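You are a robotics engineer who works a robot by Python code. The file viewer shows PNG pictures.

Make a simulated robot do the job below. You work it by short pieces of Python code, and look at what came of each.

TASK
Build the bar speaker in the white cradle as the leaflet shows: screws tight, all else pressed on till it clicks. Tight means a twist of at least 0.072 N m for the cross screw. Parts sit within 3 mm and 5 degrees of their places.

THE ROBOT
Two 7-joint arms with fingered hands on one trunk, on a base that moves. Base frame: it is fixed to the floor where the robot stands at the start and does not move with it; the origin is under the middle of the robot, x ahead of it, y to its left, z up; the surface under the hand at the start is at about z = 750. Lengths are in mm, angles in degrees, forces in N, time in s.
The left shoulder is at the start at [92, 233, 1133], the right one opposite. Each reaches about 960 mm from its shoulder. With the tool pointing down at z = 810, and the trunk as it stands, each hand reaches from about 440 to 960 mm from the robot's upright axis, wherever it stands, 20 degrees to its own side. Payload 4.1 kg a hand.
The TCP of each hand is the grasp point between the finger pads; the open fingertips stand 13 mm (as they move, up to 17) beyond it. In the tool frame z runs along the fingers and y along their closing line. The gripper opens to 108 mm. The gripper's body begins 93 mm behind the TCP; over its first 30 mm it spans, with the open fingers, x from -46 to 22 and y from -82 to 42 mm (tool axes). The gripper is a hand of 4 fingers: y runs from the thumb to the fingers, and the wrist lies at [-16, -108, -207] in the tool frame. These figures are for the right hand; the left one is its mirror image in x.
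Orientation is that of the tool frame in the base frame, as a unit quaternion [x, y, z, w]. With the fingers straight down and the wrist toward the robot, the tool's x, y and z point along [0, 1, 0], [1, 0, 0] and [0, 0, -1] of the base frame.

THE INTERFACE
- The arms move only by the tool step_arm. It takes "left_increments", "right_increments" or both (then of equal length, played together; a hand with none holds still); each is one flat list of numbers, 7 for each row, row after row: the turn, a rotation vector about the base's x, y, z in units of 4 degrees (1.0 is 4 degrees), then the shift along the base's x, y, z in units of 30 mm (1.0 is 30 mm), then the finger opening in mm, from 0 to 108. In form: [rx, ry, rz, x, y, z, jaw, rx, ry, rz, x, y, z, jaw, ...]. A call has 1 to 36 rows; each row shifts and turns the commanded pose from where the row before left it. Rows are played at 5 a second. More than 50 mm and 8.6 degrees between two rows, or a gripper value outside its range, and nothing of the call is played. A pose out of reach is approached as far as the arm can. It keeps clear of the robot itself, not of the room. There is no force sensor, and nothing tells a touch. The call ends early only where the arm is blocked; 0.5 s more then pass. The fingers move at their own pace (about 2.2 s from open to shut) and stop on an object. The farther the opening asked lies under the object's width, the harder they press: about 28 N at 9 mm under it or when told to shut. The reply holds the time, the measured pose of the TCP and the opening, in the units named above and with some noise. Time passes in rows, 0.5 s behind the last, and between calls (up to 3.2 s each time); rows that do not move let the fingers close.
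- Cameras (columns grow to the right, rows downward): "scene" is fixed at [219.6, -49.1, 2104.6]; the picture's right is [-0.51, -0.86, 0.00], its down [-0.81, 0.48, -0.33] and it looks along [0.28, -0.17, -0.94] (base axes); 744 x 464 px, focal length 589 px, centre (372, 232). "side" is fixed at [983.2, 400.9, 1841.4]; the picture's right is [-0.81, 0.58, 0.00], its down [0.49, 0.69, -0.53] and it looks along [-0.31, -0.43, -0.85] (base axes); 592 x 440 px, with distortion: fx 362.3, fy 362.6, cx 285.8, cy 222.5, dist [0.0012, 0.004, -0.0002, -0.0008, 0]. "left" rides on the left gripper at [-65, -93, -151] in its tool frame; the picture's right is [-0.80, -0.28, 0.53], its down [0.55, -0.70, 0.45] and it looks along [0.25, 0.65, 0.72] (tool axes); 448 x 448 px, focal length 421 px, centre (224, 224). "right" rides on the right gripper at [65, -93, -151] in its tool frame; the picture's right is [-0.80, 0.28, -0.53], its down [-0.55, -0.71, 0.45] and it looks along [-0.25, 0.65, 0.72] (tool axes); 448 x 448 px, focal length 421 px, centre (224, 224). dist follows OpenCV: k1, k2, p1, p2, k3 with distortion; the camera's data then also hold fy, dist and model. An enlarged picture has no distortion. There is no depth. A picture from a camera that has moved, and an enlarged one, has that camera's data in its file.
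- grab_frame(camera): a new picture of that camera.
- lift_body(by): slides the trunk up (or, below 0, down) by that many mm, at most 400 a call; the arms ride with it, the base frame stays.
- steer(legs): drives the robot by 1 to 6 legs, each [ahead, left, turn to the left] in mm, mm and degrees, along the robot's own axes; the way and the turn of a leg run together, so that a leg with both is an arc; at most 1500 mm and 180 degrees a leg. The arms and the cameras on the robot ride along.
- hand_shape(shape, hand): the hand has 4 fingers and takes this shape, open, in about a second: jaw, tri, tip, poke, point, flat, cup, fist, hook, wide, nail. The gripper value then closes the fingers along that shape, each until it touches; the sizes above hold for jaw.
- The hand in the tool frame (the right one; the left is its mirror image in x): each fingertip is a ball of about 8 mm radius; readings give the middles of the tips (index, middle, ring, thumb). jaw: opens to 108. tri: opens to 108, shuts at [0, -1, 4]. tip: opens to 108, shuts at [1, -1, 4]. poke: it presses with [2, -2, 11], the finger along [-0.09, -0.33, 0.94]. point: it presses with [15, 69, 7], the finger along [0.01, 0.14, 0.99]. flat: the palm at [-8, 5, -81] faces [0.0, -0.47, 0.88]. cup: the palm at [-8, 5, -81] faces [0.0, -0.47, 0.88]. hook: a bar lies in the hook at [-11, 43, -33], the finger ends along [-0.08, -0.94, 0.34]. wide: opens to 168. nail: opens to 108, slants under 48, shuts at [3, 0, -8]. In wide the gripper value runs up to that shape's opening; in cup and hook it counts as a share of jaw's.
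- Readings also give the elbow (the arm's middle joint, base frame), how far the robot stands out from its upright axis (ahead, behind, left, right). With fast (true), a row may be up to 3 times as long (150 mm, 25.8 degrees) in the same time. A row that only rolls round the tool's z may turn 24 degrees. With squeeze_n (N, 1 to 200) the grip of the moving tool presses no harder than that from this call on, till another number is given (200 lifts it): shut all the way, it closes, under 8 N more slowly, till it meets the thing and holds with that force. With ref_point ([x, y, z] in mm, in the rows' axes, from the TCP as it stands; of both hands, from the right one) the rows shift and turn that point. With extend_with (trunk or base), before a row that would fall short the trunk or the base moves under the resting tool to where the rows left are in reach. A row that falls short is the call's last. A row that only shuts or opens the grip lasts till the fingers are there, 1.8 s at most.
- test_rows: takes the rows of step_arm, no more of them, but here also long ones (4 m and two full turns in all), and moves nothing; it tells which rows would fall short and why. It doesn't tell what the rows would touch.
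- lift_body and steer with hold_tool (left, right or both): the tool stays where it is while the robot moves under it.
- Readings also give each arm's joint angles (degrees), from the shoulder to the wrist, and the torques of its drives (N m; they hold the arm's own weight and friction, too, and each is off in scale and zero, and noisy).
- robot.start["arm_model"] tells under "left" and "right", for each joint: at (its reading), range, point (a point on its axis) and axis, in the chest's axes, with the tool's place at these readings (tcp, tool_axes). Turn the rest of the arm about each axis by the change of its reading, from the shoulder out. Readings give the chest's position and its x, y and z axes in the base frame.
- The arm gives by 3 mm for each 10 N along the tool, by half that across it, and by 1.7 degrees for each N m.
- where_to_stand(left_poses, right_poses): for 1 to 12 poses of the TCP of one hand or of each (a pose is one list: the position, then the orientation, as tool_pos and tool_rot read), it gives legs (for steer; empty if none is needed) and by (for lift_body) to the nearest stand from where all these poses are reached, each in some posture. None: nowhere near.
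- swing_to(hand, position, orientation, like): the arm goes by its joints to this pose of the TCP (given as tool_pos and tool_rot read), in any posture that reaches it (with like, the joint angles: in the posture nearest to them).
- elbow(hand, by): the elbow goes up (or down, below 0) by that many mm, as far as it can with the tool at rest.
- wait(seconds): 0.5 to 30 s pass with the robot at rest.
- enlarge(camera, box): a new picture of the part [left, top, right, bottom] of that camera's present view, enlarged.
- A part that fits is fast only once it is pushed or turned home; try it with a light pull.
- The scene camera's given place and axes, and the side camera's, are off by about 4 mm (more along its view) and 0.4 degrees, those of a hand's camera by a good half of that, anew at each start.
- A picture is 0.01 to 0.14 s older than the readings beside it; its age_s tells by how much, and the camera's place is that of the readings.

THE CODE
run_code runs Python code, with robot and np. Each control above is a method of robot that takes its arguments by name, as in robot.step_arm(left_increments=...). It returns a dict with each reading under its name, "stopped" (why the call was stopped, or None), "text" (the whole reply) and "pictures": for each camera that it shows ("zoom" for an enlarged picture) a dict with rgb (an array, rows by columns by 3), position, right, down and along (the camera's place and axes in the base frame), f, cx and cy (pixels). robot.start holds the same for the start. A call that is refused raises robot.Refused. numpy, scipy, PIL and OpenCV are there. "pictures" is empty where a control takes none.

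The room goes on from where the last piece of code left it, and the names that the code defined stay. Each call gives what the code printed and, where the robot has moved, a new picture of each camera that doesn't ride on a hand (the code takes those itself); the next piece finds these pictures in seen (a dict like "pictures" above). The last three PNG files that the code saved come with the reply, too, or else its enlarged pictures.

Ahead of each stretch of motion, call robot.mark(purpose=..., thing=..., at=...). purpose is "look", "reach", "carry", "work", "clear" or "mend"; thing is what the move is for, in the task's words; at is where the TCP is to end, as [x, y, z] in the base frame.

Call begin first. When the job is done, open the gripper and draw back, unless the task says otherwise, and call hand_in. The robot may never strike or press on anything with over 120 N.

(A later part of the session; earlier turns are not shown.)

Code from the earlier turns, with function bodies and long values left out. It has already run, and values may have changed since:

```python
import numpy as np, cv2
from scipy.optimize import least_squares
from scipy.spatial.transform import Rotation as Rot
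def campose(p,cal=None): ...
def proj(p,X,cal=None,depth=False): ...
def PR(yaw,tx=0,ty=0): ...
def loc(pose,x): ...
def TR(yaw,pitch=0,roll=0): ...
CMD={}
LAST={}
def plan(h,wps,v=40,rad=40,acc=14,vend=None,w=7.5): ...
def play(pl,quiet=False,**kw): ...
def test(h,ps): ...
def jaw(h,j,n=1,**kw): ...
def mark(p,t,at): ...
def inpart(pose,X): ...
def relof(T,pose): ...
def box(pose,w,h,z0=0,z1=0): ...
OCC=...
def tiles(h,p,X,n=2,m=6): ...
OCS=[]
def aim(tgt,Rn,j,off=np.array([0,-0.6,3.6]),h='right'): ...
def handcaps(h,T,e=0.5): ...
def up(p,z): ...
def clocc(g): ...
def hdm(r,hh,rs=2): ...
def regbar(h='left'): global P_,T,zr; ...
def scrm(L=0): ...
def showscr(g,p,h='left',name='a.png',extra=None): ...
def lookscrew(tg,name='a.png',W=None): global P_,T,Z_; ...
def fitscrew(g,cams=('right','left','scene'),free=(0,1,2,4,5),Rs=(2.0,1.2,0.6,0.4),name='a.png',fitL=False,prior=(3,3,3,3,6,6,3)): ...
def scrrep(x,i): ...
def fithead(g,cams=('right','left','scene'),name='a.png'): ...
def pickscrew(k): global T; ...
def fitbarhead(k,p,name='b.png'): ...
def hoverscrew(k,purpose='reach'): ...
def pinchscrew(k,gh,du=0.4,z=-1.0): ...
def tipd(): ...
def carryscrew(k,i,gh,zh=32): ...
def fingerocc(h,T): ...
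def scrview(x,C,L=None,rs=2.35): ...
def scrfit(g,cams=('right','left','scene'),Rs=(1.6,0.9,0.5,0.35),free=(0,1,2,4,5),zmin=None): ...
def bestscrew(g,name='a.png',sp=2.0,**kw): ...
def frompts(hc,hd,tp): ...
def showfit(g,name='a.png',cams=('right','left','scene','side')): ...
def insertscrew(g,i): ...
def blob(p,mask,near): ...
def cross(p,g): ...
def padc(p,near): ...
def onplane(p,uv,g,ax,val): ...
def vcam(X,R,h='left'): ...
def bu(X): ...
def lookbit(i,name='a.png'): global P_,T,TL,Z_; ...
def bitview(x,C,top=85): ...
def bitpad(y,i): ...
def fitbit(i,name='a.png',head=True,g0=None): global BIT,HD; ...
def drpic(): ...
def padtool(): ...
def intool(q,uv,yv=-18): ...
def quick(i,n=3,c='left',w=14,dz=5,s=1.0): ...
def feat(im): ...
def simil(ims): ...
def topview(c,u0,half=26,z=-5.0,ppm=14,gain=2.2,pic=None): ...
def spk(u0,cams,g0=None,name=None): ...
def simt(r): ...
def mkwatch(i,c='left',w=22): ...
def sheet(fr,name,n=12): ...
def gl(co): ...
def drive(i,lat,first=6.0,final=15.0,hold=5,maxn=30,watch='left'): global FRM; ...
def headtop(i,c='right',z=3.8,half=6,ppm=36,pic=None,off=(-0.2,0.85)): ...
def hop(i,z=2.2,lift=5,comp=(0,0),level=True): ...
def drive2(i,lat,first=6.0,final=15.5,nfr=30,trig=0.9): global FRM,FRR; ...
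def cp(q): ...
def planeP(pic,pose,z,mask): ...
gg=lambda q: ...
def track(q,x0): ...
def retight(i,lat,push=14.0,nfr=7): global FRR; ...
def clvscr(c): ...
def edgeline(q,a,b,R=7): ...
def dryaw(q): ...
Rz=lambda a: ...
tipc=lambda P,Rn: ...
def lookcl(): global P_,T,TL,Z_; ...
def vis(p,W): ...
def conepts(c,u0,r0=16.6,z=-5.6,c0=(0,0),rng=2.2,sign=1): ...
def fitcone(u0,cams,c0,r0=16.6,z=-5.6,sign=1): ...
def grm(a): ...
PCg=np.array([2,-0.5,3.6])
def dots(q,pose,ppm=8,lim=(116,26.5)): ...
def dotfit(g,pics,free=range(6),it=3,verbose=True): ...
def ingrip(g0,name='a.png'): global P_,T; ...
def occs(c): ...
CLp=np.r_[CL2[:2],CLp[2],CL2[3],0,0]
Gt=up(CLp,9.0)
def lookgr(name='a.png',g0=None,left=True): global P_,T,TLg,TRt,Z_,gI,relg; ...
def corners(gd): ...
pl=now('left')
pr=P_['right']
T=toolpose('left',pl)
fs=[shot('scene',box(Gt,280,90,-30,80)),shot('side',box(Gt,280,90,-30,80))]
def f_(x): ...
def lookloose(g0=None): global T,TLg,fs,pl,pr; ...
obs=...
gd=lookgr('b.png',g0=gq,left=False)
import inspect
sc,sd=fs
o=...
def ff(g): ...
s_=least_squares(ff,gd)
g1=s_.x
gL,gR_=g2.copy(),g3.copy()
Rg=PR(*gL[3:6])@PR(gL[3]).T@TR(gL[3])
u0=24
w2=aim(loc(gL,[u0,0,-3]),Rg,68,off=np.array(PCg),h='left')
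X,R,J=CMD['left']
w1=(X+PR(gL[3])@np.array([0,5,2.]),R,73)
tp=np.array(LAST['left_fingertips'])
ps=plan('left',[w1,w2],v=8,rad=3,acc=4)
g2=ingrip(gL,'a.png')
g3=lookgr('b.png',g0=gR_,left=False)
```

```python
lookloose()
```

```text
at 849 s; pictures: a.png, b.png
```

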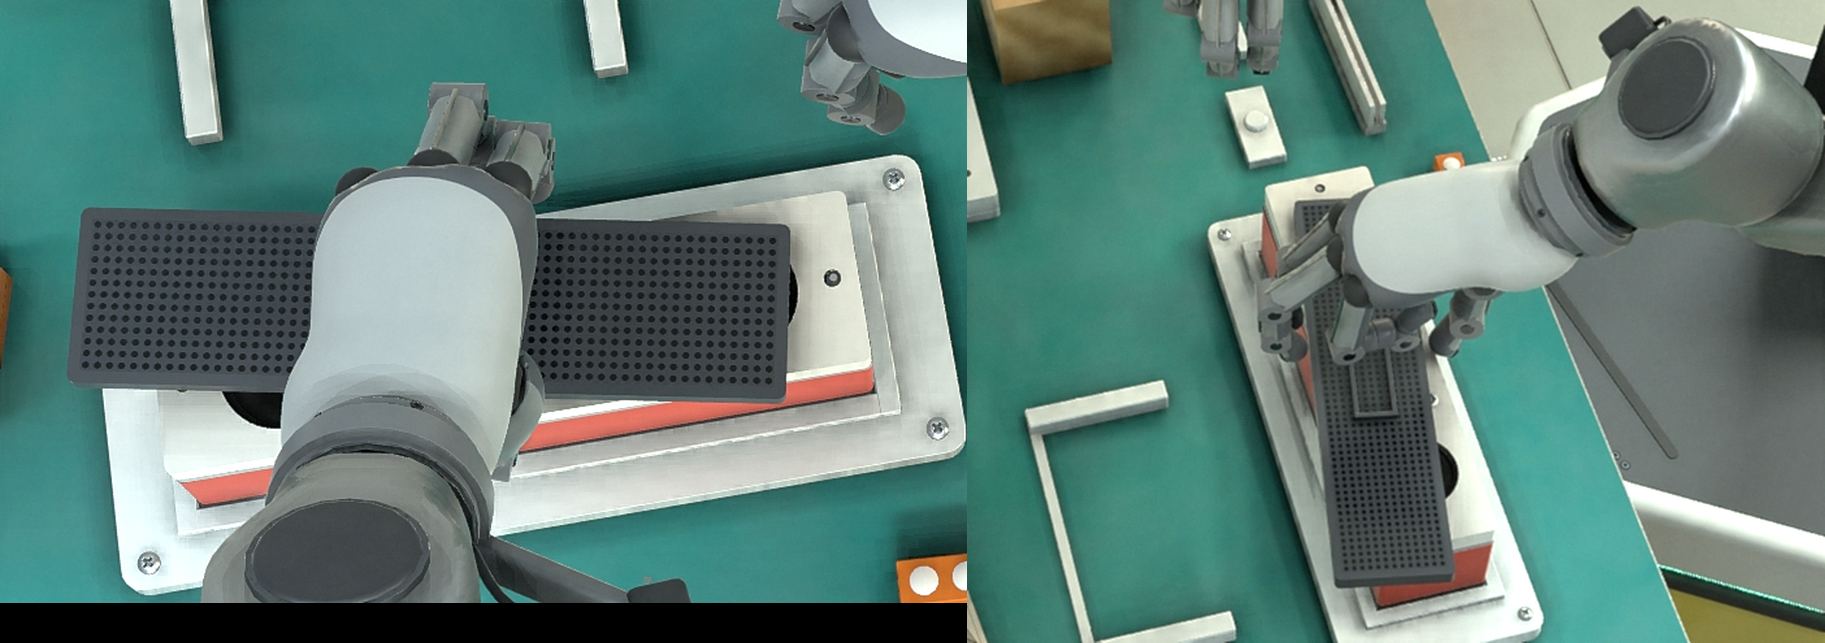

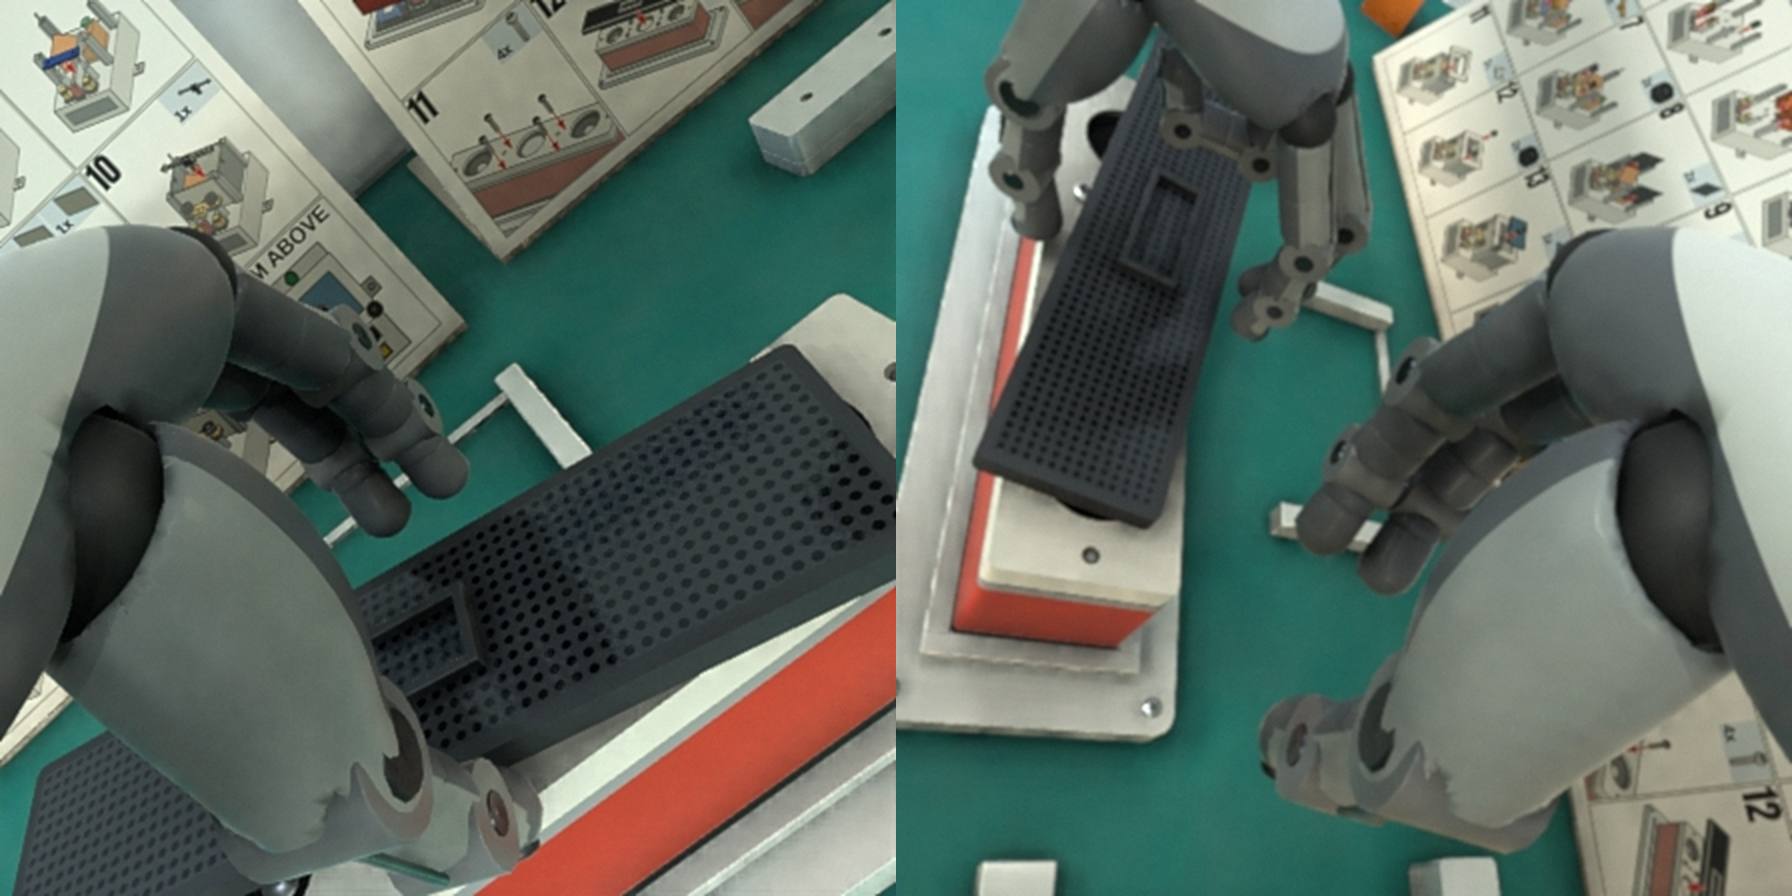

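```python
sc,sd=fs
o=[(sc,(81/1.3,208/1.3),(-120,30,0)),(sc,(68/1.3,382/1.3),(-120,-30,0)),(sc,(790/1.3,224/1.3),(120,30,0)),(sc,(786/1.3,399/1.3),(120,-30,0)),
   (pl,(790/2,341/2),(120,30,0)),(pl,(40/2,768/2),(-120,30,0)),(pr,((972-896)/2,458/2),(120,-30,0)),(pr,((1155-896)/2,520/2),(120,30,0)),
   (sd,((1335-967)/1.45,582/1.45),(-120,30,0)),(sd,((1453-967)/1.45,574/1.45),(-120,-30,0))]
s_=least_squares(ff,gR_);g1=s_.x;print(inpart(Gt,g1[:3]).round(1),(g1[3]-Gt[3]).round(1),g1[4:].round(1),s_.fun.round(1))
g2=ingrip(g1,'a.png');print(inpart(Gt,g2[:3]).round(1),(g2[3]-Gt[3]).round(1),g2[4:].round(1))
relg=relof(T,g2);TLg=T
g3=lookgr('b.png',g0=up(g2,-1.5),left=False);corners(g3)
```

```text
[-24.3  10.2   3.6] -10.6 [0.5 1.4] [ 0.  -0.7 -1.2 -0.2  0.1  0.7 -0.5  0.9  0.8 -0.9 -0.   0.2 -0.1 -0.7  1.6  2.5  0.1 -0.1  1.5  1.2]
dots 408 res 0.019 cols -118,-114,114,118 [0, 6, 11, 1] rows -28,-24,24,28 [0, 27, 31, 1]
moved [-0.37  0.78 -0.43  0.32  0.12  1.77] tips [[32.5, 39.8, 11.5], [13.4, 39.2, 9.5], [-5.7, -20.5, 64.4], [21.5, -41.9, -1.3]]
[-24.5  11.    3.2] -10.3 [0.1 1.8]
reg [ 0.06  0.11  0.06  0.58 -2.18 -0.42] 88 / 90
clamp sides vs ref [-0.17 -0.19  0.    0.26]
dots 752 res 0.021 cols -118,-114,114,118 [0, 0, 20, 0] rows -28,-24,24,28 [0, 83, 56, 0]
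grille vs seat [-24.1   11.03   2.86] yaw -10.21 tilt [-0.09  1.78] pins [array([-23.92,  18.  ]), array([-25.19,   4.18])]
{'LF': [-147.7, 2.8, 6.6], 'LB': [-137.1, 61.9, 6.5], 'RF': [88.4, -39.7, -0.8], 'RB': [99.0, 19.3, -0.9], 'pinL': [-63.0, 18.0, -3.9], 'pinR': [13.7, 4.2, -6.3]}
tips in grille [[32.5, 39.8, 11.5], [13.4, 39.2, 9.5], [-5.7, -20.5, 64.4], [21.5, -41.9, -1.3]] 
tips over clamp [[15.3, 44.4, 22.3], [-3.7, 47.2, 20.9], [-31.3, -8.4, 76.5], [-10.4, -34.0, 9.9]]
at 849 s; pictures: a.png, b.png
```

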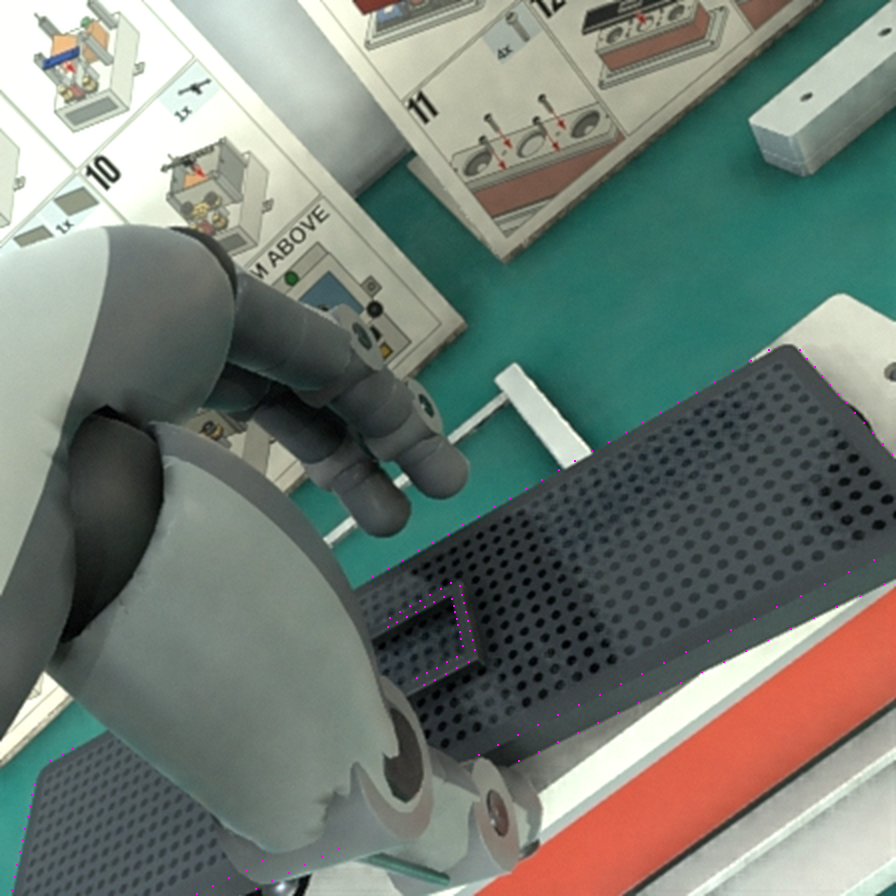

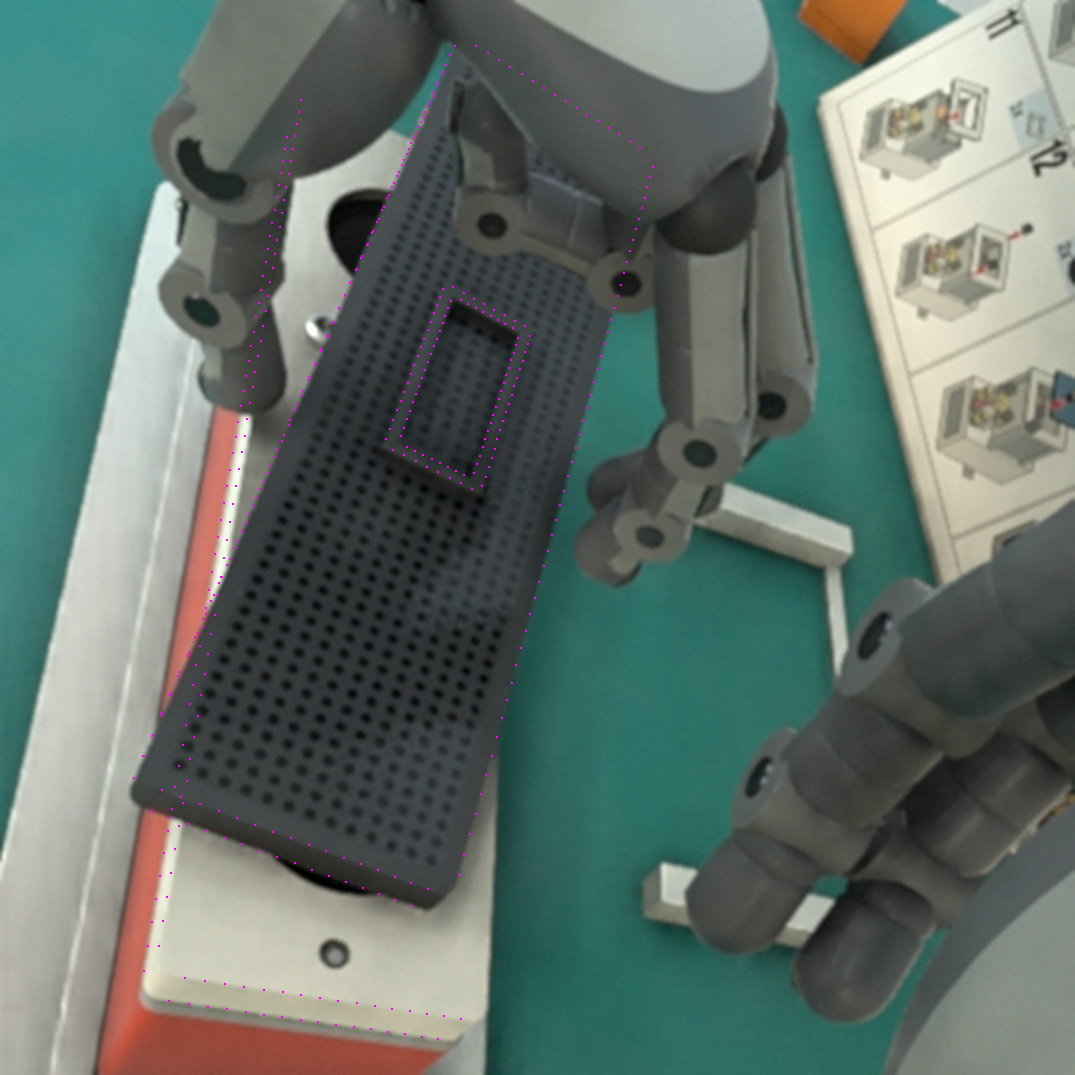

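```python
gL,gR_=g2.copy(),g3.copy()
gq=gL.copy();gq[4]+=1.3
Rg=PR(*gq[3:6])@PR(gL[3]).T@TR(gL[3])
u0=14
w2=aim(loc(gL,[u0,0.3,-2.8]),Rg,67.9,off=np.array(PCg),h='left')
X,R,J=CMD['left']
w2=(w2[0],w2[1],J)
ps=plan('left',[w2],v=7,rad=3,acc=4)
print(len(ps),test('left',ps))
tp=np.array(LAST['left_fingertips']);
for Xp,Rp,Jp in ps:
    t_=tp[[0,1,3]]
    Rw=Rp@CMD['left'][1].T@T[1];W=t_@Rw.T+Xp+(T[0]-CMD['left'][0]);tg=inpart(gL,W)
    print(round(Jp,1),tg.round(1).tolist(),inpart(CLp,loc(gR_,tg[2])).round(1))
```

```text
8 every row is in reach
left fingertips at the last pose, as now bent (base frame): [[567.0, -102.0, 840.0], [577.0, -86.0, 839.0], [543.0, -45.0, 903.0], [505.0, -46.0, 839.0]]
68.0 [[32.0, 40.0, 10.4], [12.9, 39.4, 8.5], [20.7, -41.8, -1.5]] [-11.2 -33.7   9.8]
68.0 [[31.1, 40.3, 8.5], [11.9, 39.8, 6.8], [19.4, -41.6, -1.6]] [-12.5 -33.3   9.7]
68.0 [[30.1, 40.7, 6.6], [11.0, 40.2, 5.0], [18.0, -41.4, -1.8]] [-13.8 -32.9   9.5]
68.0 [[29.2, 41.0, 4.6], [10.0, 40.6, 3.2], [16.6, -41.2, -2.0]] [-15.1 -32.4   9.4]
68.0 [[28.2, 41.3, 2.7], [9.1, 41.0, 1.4], [15.2, -40.9, -2.2]] [-16.4 -31.9   9.3]
68.0 [[27.3, 41.6, 0.7], [8.1, 41.3, -0.4], [13.9, -40.7, -2.4]] [-17.7 -31.4   9.1]
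68.0 [[26.3, 41.9, -1.2], [7.1, 41.6, -2.1], [12.6, -40.4, -2.5]] [-19.  -30.9   9. ]
68.0 [[25.8, 42.0, -2.3], [6.6, 41.8, -3.2], [11.8, -40.2, -2.6]] [-19.7 -30.6   8.9]
at 849 s; pictures: scene, side
```

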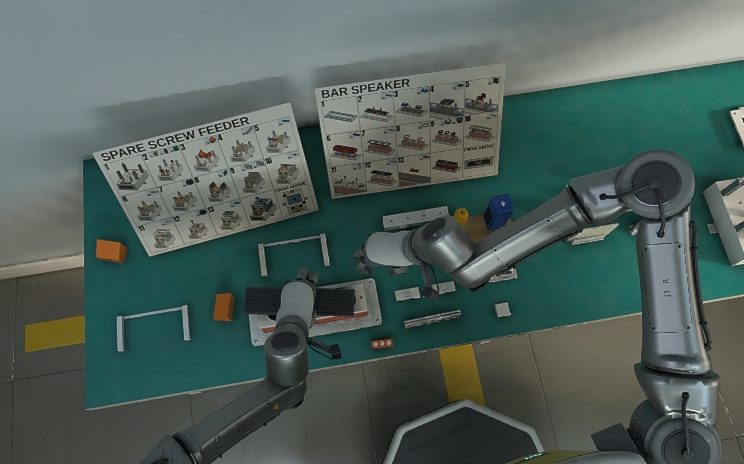

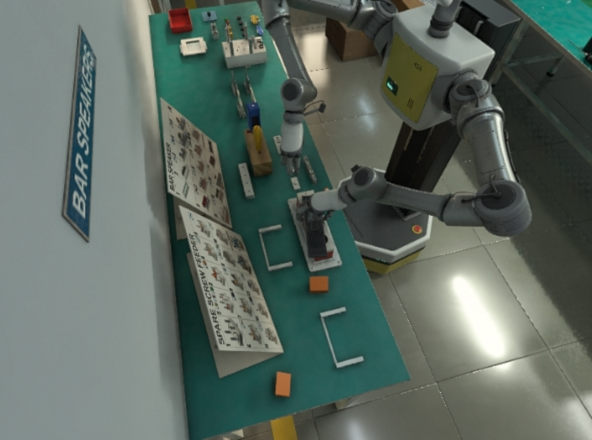

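```python
w2=aim(loc(gL,[u0,-1.0,-2.9]),Rg,J,off=np.array(PCg),h='left')
ps=plan('left',[w2],v=7,rad=3,acc=4);print(test('left',ps))
mark('mend','grille',ps[-1][0])
r=play({'left':ps})
g2=ingrip(gL,'a.png');relg=relof(T,g2);TLg=T
g3=lookgr('b.png',g0=gR_,left=False);corners(g3)
```

```text
every row is in reach
left fingertips at the last pose, as now bent (base frame): [[566.0, -101.0, 840.0], [576.0, -85.0, 839.0], [542.0, -44.0, 903.0], [504.0, -45.0, 839.0]]
left t 851.2 pos [536.6 -70.6 842.8] ypr [-32.13  -2.01   1.51] err [ 0.52 -0.6   0.39] w 67.7
   tips [[-9.8, 41.2, 4.0], [9.4, 41.0, 4.9], [27.0, -8.1, -60.1], [3.6, -41.9, 2.4]] q [80.2, 74.2, -107.9, 128.7, 25.2, -41.8, 83.1] chest 1136.4
dots 516 res 0.015 cols -118,-114,114,118 [0, 6, 9, 1] rows -28,-24,24,28 [0, 38, 42, 1]
moved [-0.39 -1.25 -0.27 -0.07  0.11  1.95] tips [[25.5, 41.4, -2.1], [6.3, 41.2, -3.2], [-11.6, -9.8, 60.3], [12.2, -41.7, -3.0]]
reg [ 0.07  0.11  0.07  0.44 -2.23 -0.69] 93 / 95
clamp sides vs ref [-0.14 -0.16  0.    0.27]
dots 758 res 0.019 cols -118,-114,114,118 [0, 0, 20, 0] rows -28,-24,24,28 [0, 77, 53, 0]
grille vs seat [-24.11  11.08   2.8 ] yaw -10.21 tilt [-0.09  1.8 ] pins [array([-23.94,  18.05]), array([-25.22,   4.23])]
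{'LF': [-147.8, 2.8, 6.6], 'LB': [-137.1, 61.9, 6.5], 'RF': [88.3, -39.7, -0.9], 'RB': [99.0, 19.4, -1.0], 'pinL': [-63.0, 18.1, -4.0], 'pinR': [13.7, 4.2, -6.4]}
tips in grille [[25.5, 41.4, -2.1], [6.3, 41.2, -3.2], [-11.6, -9.8, 60.3], [12.2, -41.7, -3.0]] 
tips over clamp [[8.2, 47.3, 8.8], [-10.8, 50.5, 8.4], [-35.4, 3.3, 72.4], [-19.6, -32.2, 8.5]]
at 851 s; pictures: scene, side, a.png, b.png
```

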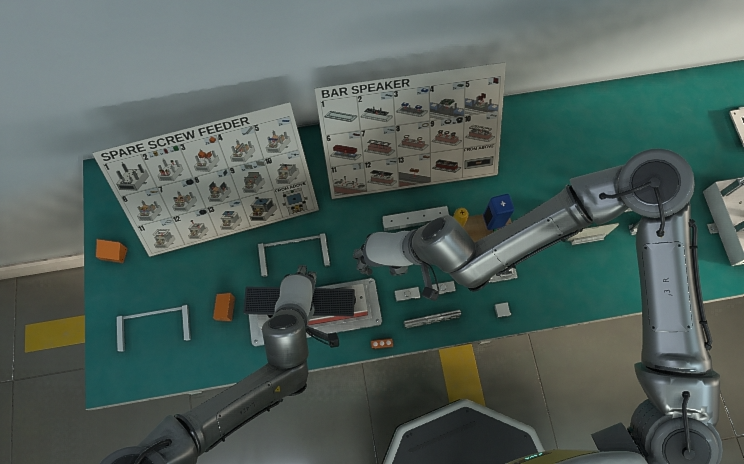

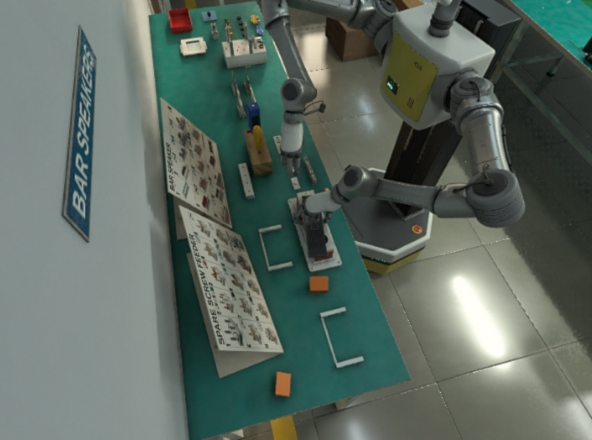

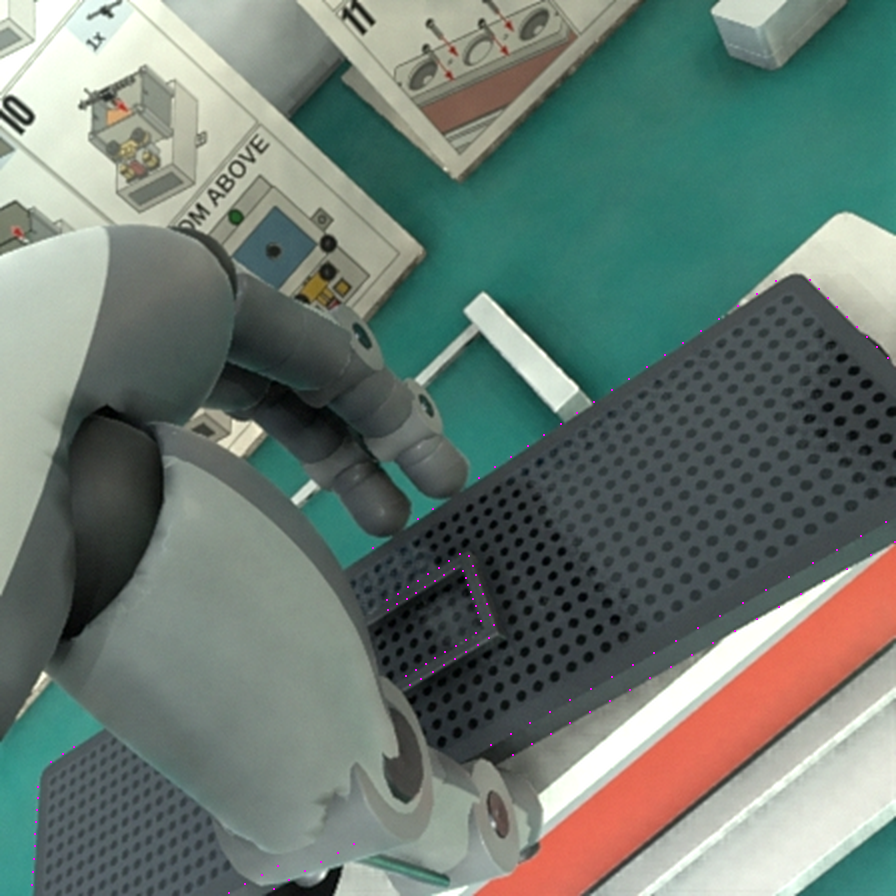

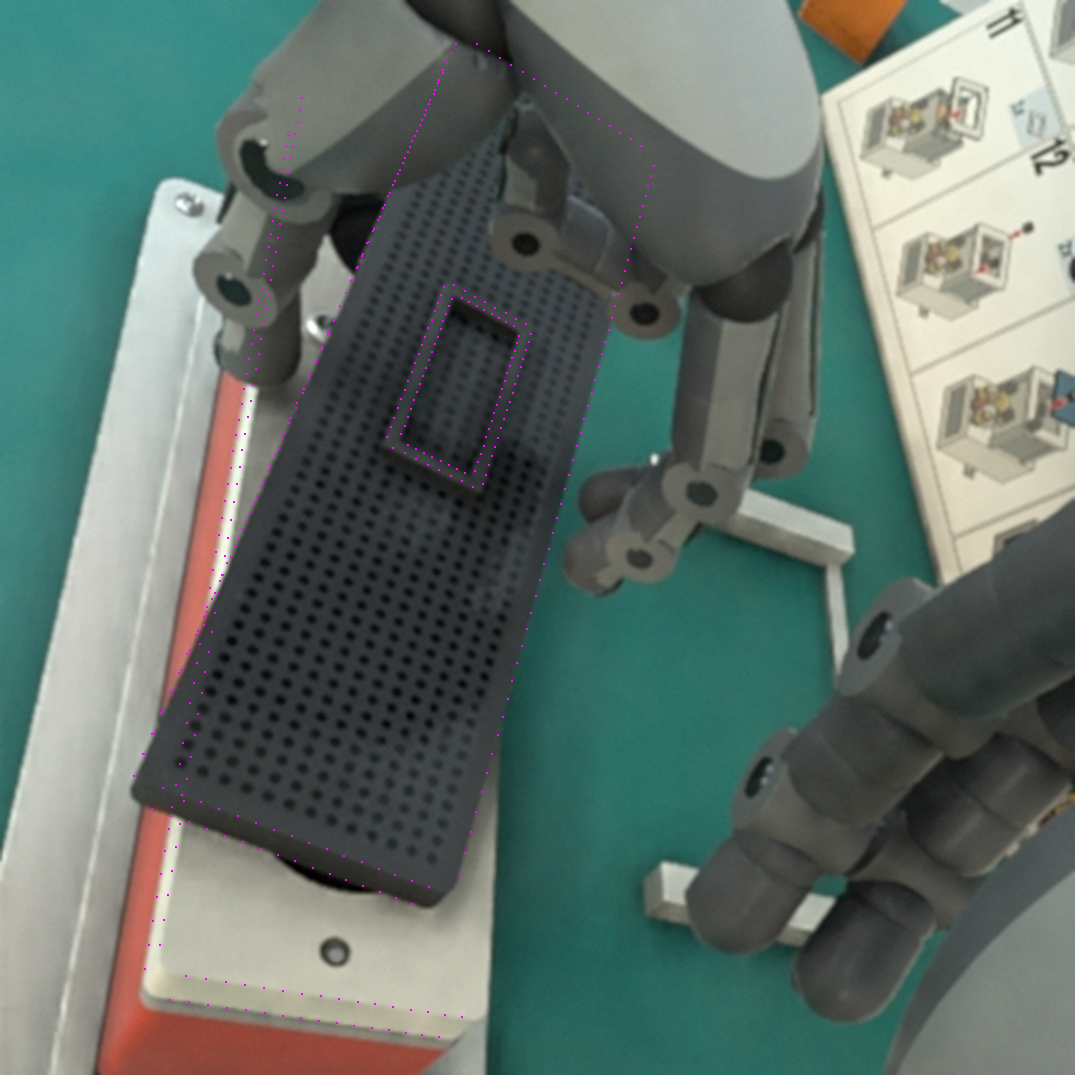

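```python
gL,gR_=g2.copy(),g3.copy()
mark('mend','grille',CMD['left'][0])
r=jaw('left',55,1,squeeze_n=8)
g2=ingrip(gL,None);relg=relof(T,g2);TLg=T
g3=lookgr('b.png',g0=gR_,left=False);corners(g3)
```

```text
left t 852.5 pos [536.4 -70.6 842.9] ypr [-32.13  -2.01   1.51] err [ 0.32 -0.6   0.49] w 55.5
   tips [[-10.3, 34.8, 4.7], [9.1, 35.1, 3.9], [27.3, -6.5, -66.0], [3.9, -37.5, 3.1]] q [80.3, 74.2, -107.9, 128.7, 25.2, -41.8, 83.0] chest 1136.5
dots 521 res 0.014 cols -118,-114,114,118 [0, 7, 8, 1] rows -28,-24,24,28 [0, 39, 37, 1]
moved [ 0.06 -0.73  0.05 -0.41  0.41  1.81] tips [[25.7, 35.8, -3.2], [6.3, 35.9, -2.4], [-11.8, -7.5, 66.4], [12.1, -36.7, -3.3]]
reg [ 0.07  0.11  0.06  0.56 -2.2  -0.42] 91 / 95
clamp sides vs ref [-0.18 -0.17  0.    0.25]
dots 761 res 0.018 cols -118,-114,114,118 [0, 0, 20, 1] rows -28,-24,24,28 [0, 76, 55, 1]
grille vs seat [-24.11  10.33   3.  ] yaw -10.7 tilt [0.2  1.64] pins [array([-23.83,  17.69]), array([-25.21,   3.23])]
{'LF': [-147.8, 3.2, 6.3], 'LB': [-136.7, 62.1, 6.5], 'RF': [87.9, -41.3, -0.5], 'RB': [99.1, 17.6, -0.3], 'pinL': [-62.9, 17.7, -3.9], 'pinR': [13.7, 3.2, -6.1]}
tips in grille [[25.7, 35.8, -3.2], [6.3, 35.9, -2.4], [-11.8, -7.5, 66.4], [12.1, -36.7, -3.3]] 
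tips over clamp [[7.7, 40.8, 8.2], [-11.3, 44.5, 9.5], [-35.3, 4.6, 78.7], [-19.1, -27.9, 8.2]]
at 852 s; pictures: scene, side, b.png
```

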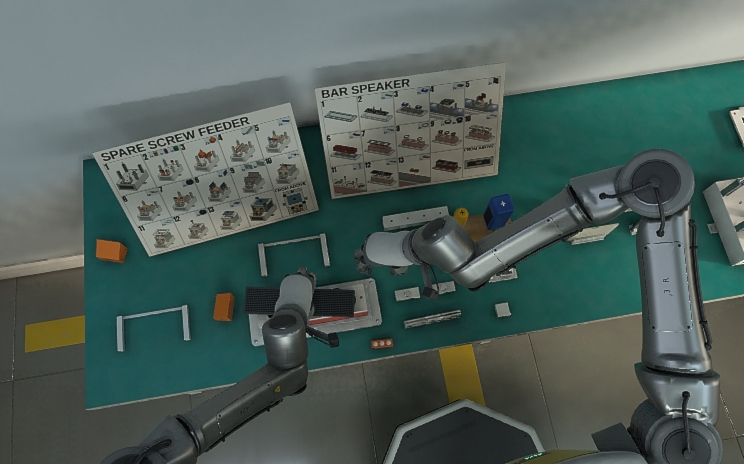

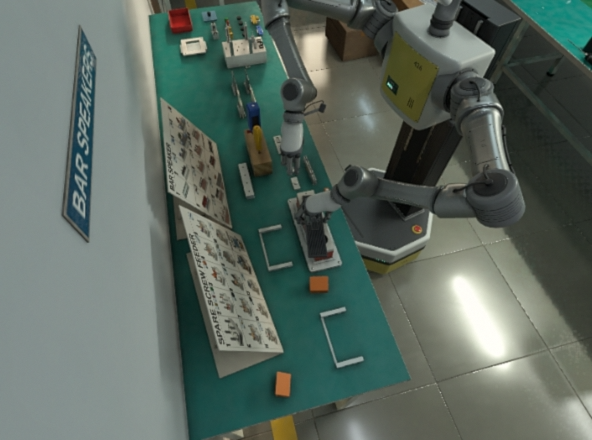

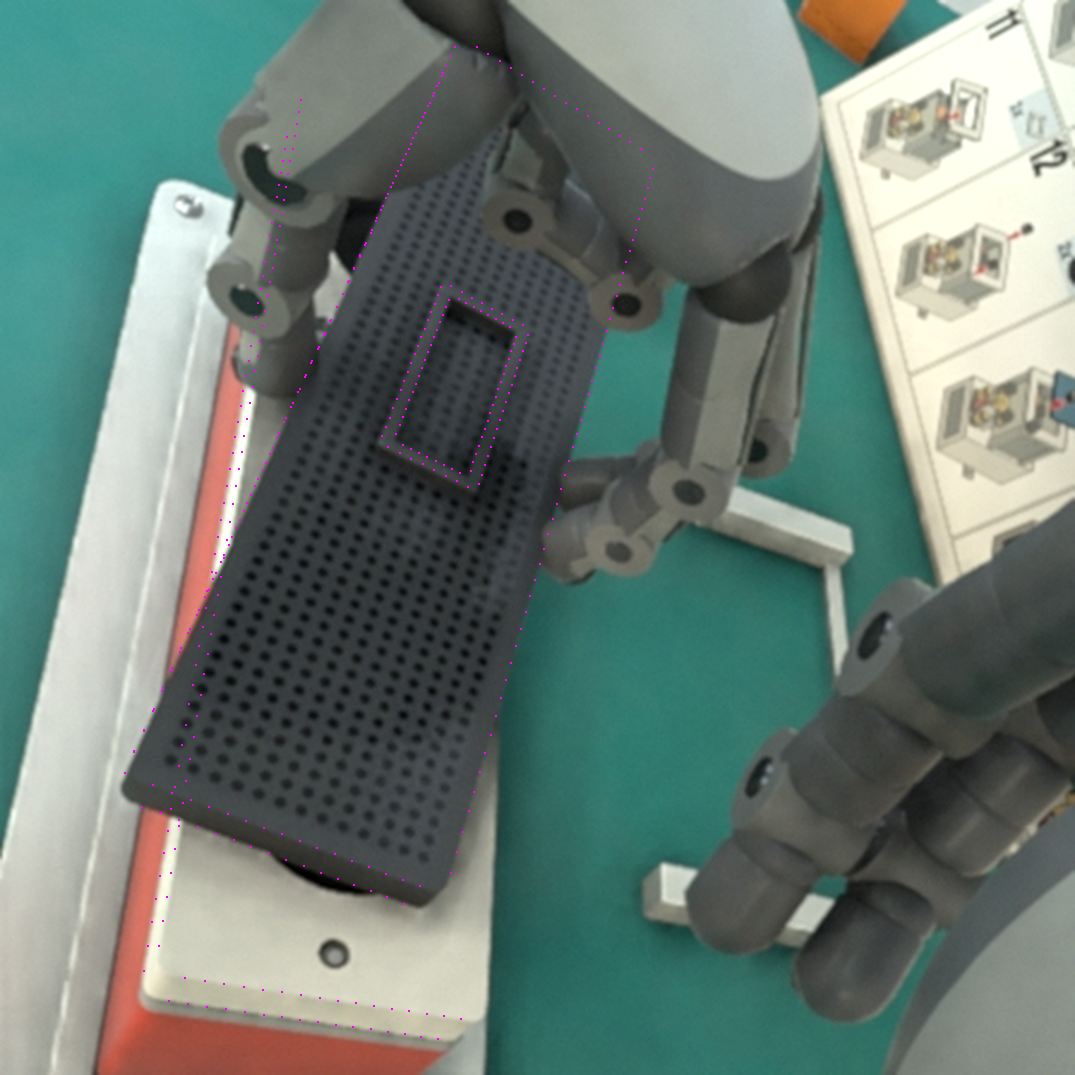

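```python
gL,gR_=g2.copy(),g3.copy()
X,R,J=CMD['left']
ps=plan('left',[(X+[0,0,11],R,J)],v=6,rad=3,acc=3);print(len(ps),test('left',ps))
mark('mend','grille',ps[-1][0])
r=play({'left':ps})
g3=lookgr('b.png');corners(g3)
```

```text
3 every row is in reach
left fingertips at the last pose, as now bent (base frame): [[561.0, -98.0, 851.0], [571.0, -82.0, 851.0], [541.0, -44.0, 920.0], [507.0, -47.0, 850.0]]
left t 853.6 pos [536.5 -70.6 852.7] ypr [-32.13  -2.01   1.51] err [ 0.42 -0.6  -0.71] w 54.6
   tips [[-10.1, 33.6, 4.5], [9.1, 34.5, 5.2], [26.7, -6.5, -66.2], [3.9, -37.5, 3.1]] q [81.6, 74.9, -107.8, 129.6, 27.0, -42.1, 82.2] chest 1136.5
in grip moved [-0.41 -0.87  2.92  0.8 ] [0.06 1.21]
reg [ 0.08  0.11  0.06  0.49 -2.25 -0.47] 93 / 97
clamp sides vs ref [-0.16 -0.15  0.    0.27]
dots 165 res 0.153 cols -118,-114,114,118 [0, 0, 0, 0] rows -28,-24,24,28 [2, 17, 8, 0]
grille vs seat [-21.56   9.37  19.97] yaw -10.43 tilt [1.61 0.75] pins [array([-21.03,  16.87]), array([-22.33,   2.77])]
{'LF': [-145.1, 1.8, 20.7], 'LB': [-134.2, 60.8, 22.4], 'RF': [90.9, -41.6, 17.6], 'RB': [101.8, 17.4, 19.2], 'pinL': [-60.1, 16.9, 12.5], 'pinR': [16.7, 2.8, 11.5]}
tips in grille [[26.5, 35.1, -5.4], [7.3, 36.1, -6.5], [-12.2, -6.4, 63.5], [12.2, -36.0, -5.9]] 
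tips over clamp [[10.8, 39.2, 24.2], [-7.9, 43.7, 23.4], [-34.3, 3.4, 92.4], [-16.1, -28.0, 21.9]]
at 854 s; pictures: scene, side, b.png
```

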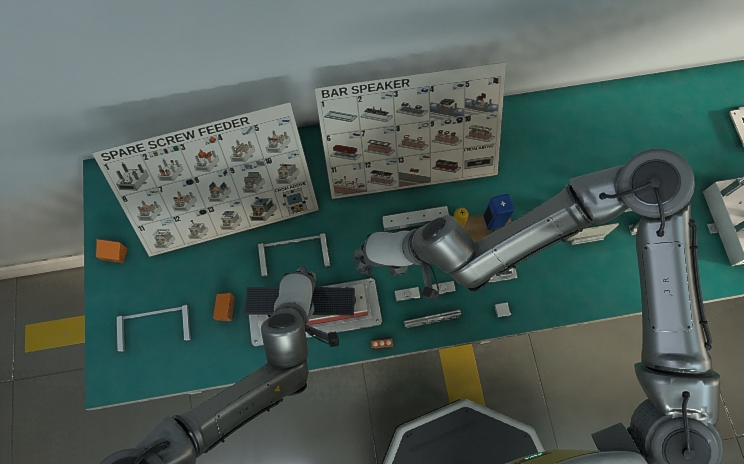

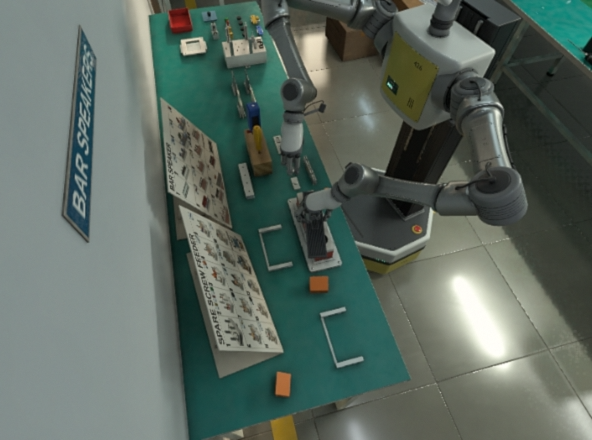

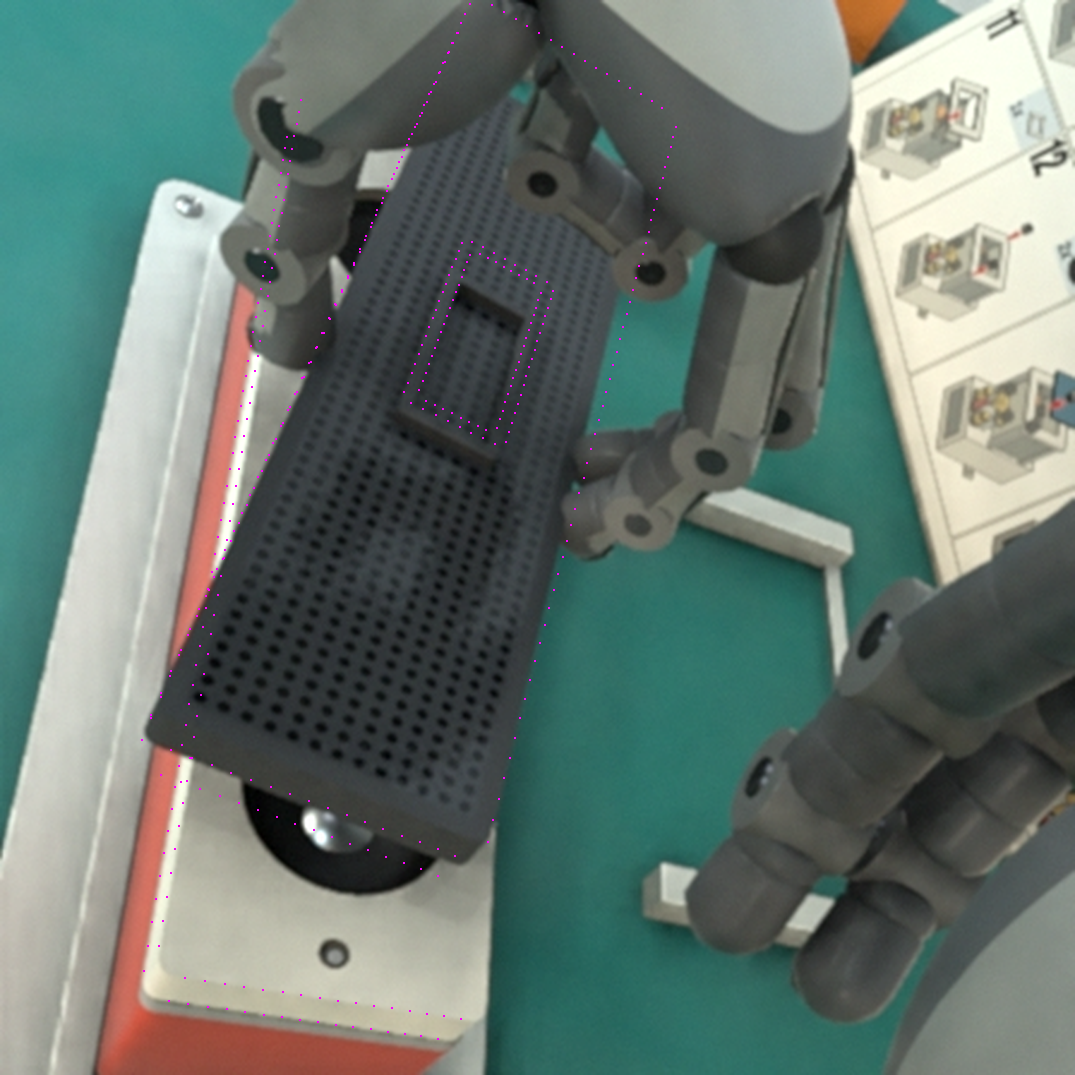

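```python
def searchfit(g0,pics,cands):
    best=[]
    for d in cands:
        g=np.array(g0)+d
        try:
            n=0;sc_=0
            for q in pics:
                o,uv=dots(q,g,ppm=4,lim=(119,29))
                if len(o):sc_+=np.abs(np.exp(2j*np.pi*(o-[2,0])/4).sum(0)).sum()
            best.append((sc_,g))
        except Exception as e:pass
    best.sort(key=lambda t:-t[0]);print([(int(b[0]),b[1][3:].round(1).tolist(),round(b[1][2],1)) for b in best[:4]]);return best[0][1]
lookloose()
z=tiles('left',pl,box(gL,245,66,-9,20),3);OCS[:]=handcaps('left',T,1);OCC[:]=[]
gb=searchfit(up(gL,8),z,[np.array([0,0,dz,0,0,-p]) for p in(2,4,6,8,10) for dz in(-2,0,2)]);OCS[:]=[]
g2=ingrip(gb,'c.png');relg=relof(T,g2);TLg=T;print(g2)
g3=lookgr('b.png',g0=up(g2,-0.3),left=False);corners(g3)
```

```text
[(982, [-32.7, 0.4, -4.2], np.float64(850.1)), (972, [-32.7, 0.4, -4.2], np.float64(852.1)), (951, [-32.7, 0.4, -6.2], np.float64(850.1)), (905, [-32.7, 0.4, -6.2], np.float64(848.1))]
dots 449 res 0.018 cols -118,-114,114,118 [0, 4, 9, 1] rows -28,-24,24,28 [0, 36, 31, 1]
moved [ 1.15  0.33  0.71 -0.14  0.01 -5.02] tips [[25.3, 34.7, -3.2], [6.1, 35.4, -1.7], [-2.9, -8.1, 69.8], [12.2, -36.6, -2.6]]
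[543.86 -56.61 850.87 -32.8    0.01  -5.02]
reg [ 0.07  0.11  0.05  0.46 -2.24 -0.37] 89 / 97
clamp sides vs ref [-0.18 -0.18  0.    0.27]
dots 823 res 0.022 cols -118,-114,114,118 [0, 0, 22, 0] rows -28,-24,24,28 [0, 89, 48, 0]
grille vs seat [-23.95  10.33  11.06] yaw -10.86 tilt [-0.33 -5.31] pins [array([-21.75,  17.29]), array([-23.47,   2.68])]
{'LF': [-146.2, 3.1, 0.2], 'LB': [-134.8, 62.1, -0.2], 'RF': [88.5, -41.8, 22.4], 'RB': [99.9, 17.1, 22.0], 'pinL': [-60.6, 17.2, -0.5], 'pinR': [15.7, 2.6, 6.7]}
tips in grille [[25.3, 34.7, -3.2], [6.1, 35.4, -1.7], [-2.9, -8.1, 69.8], [12.2, -36.6, -2.6]] 
tips over clamp [[7.6, 39.6, 19.0], [-11.2, 43.9, 18.7], [-34.6, 4.5, 89.3], [-18.7, -28.0, 18.8]]
at 854 s; pictures: a.png, c.png, b.png
```

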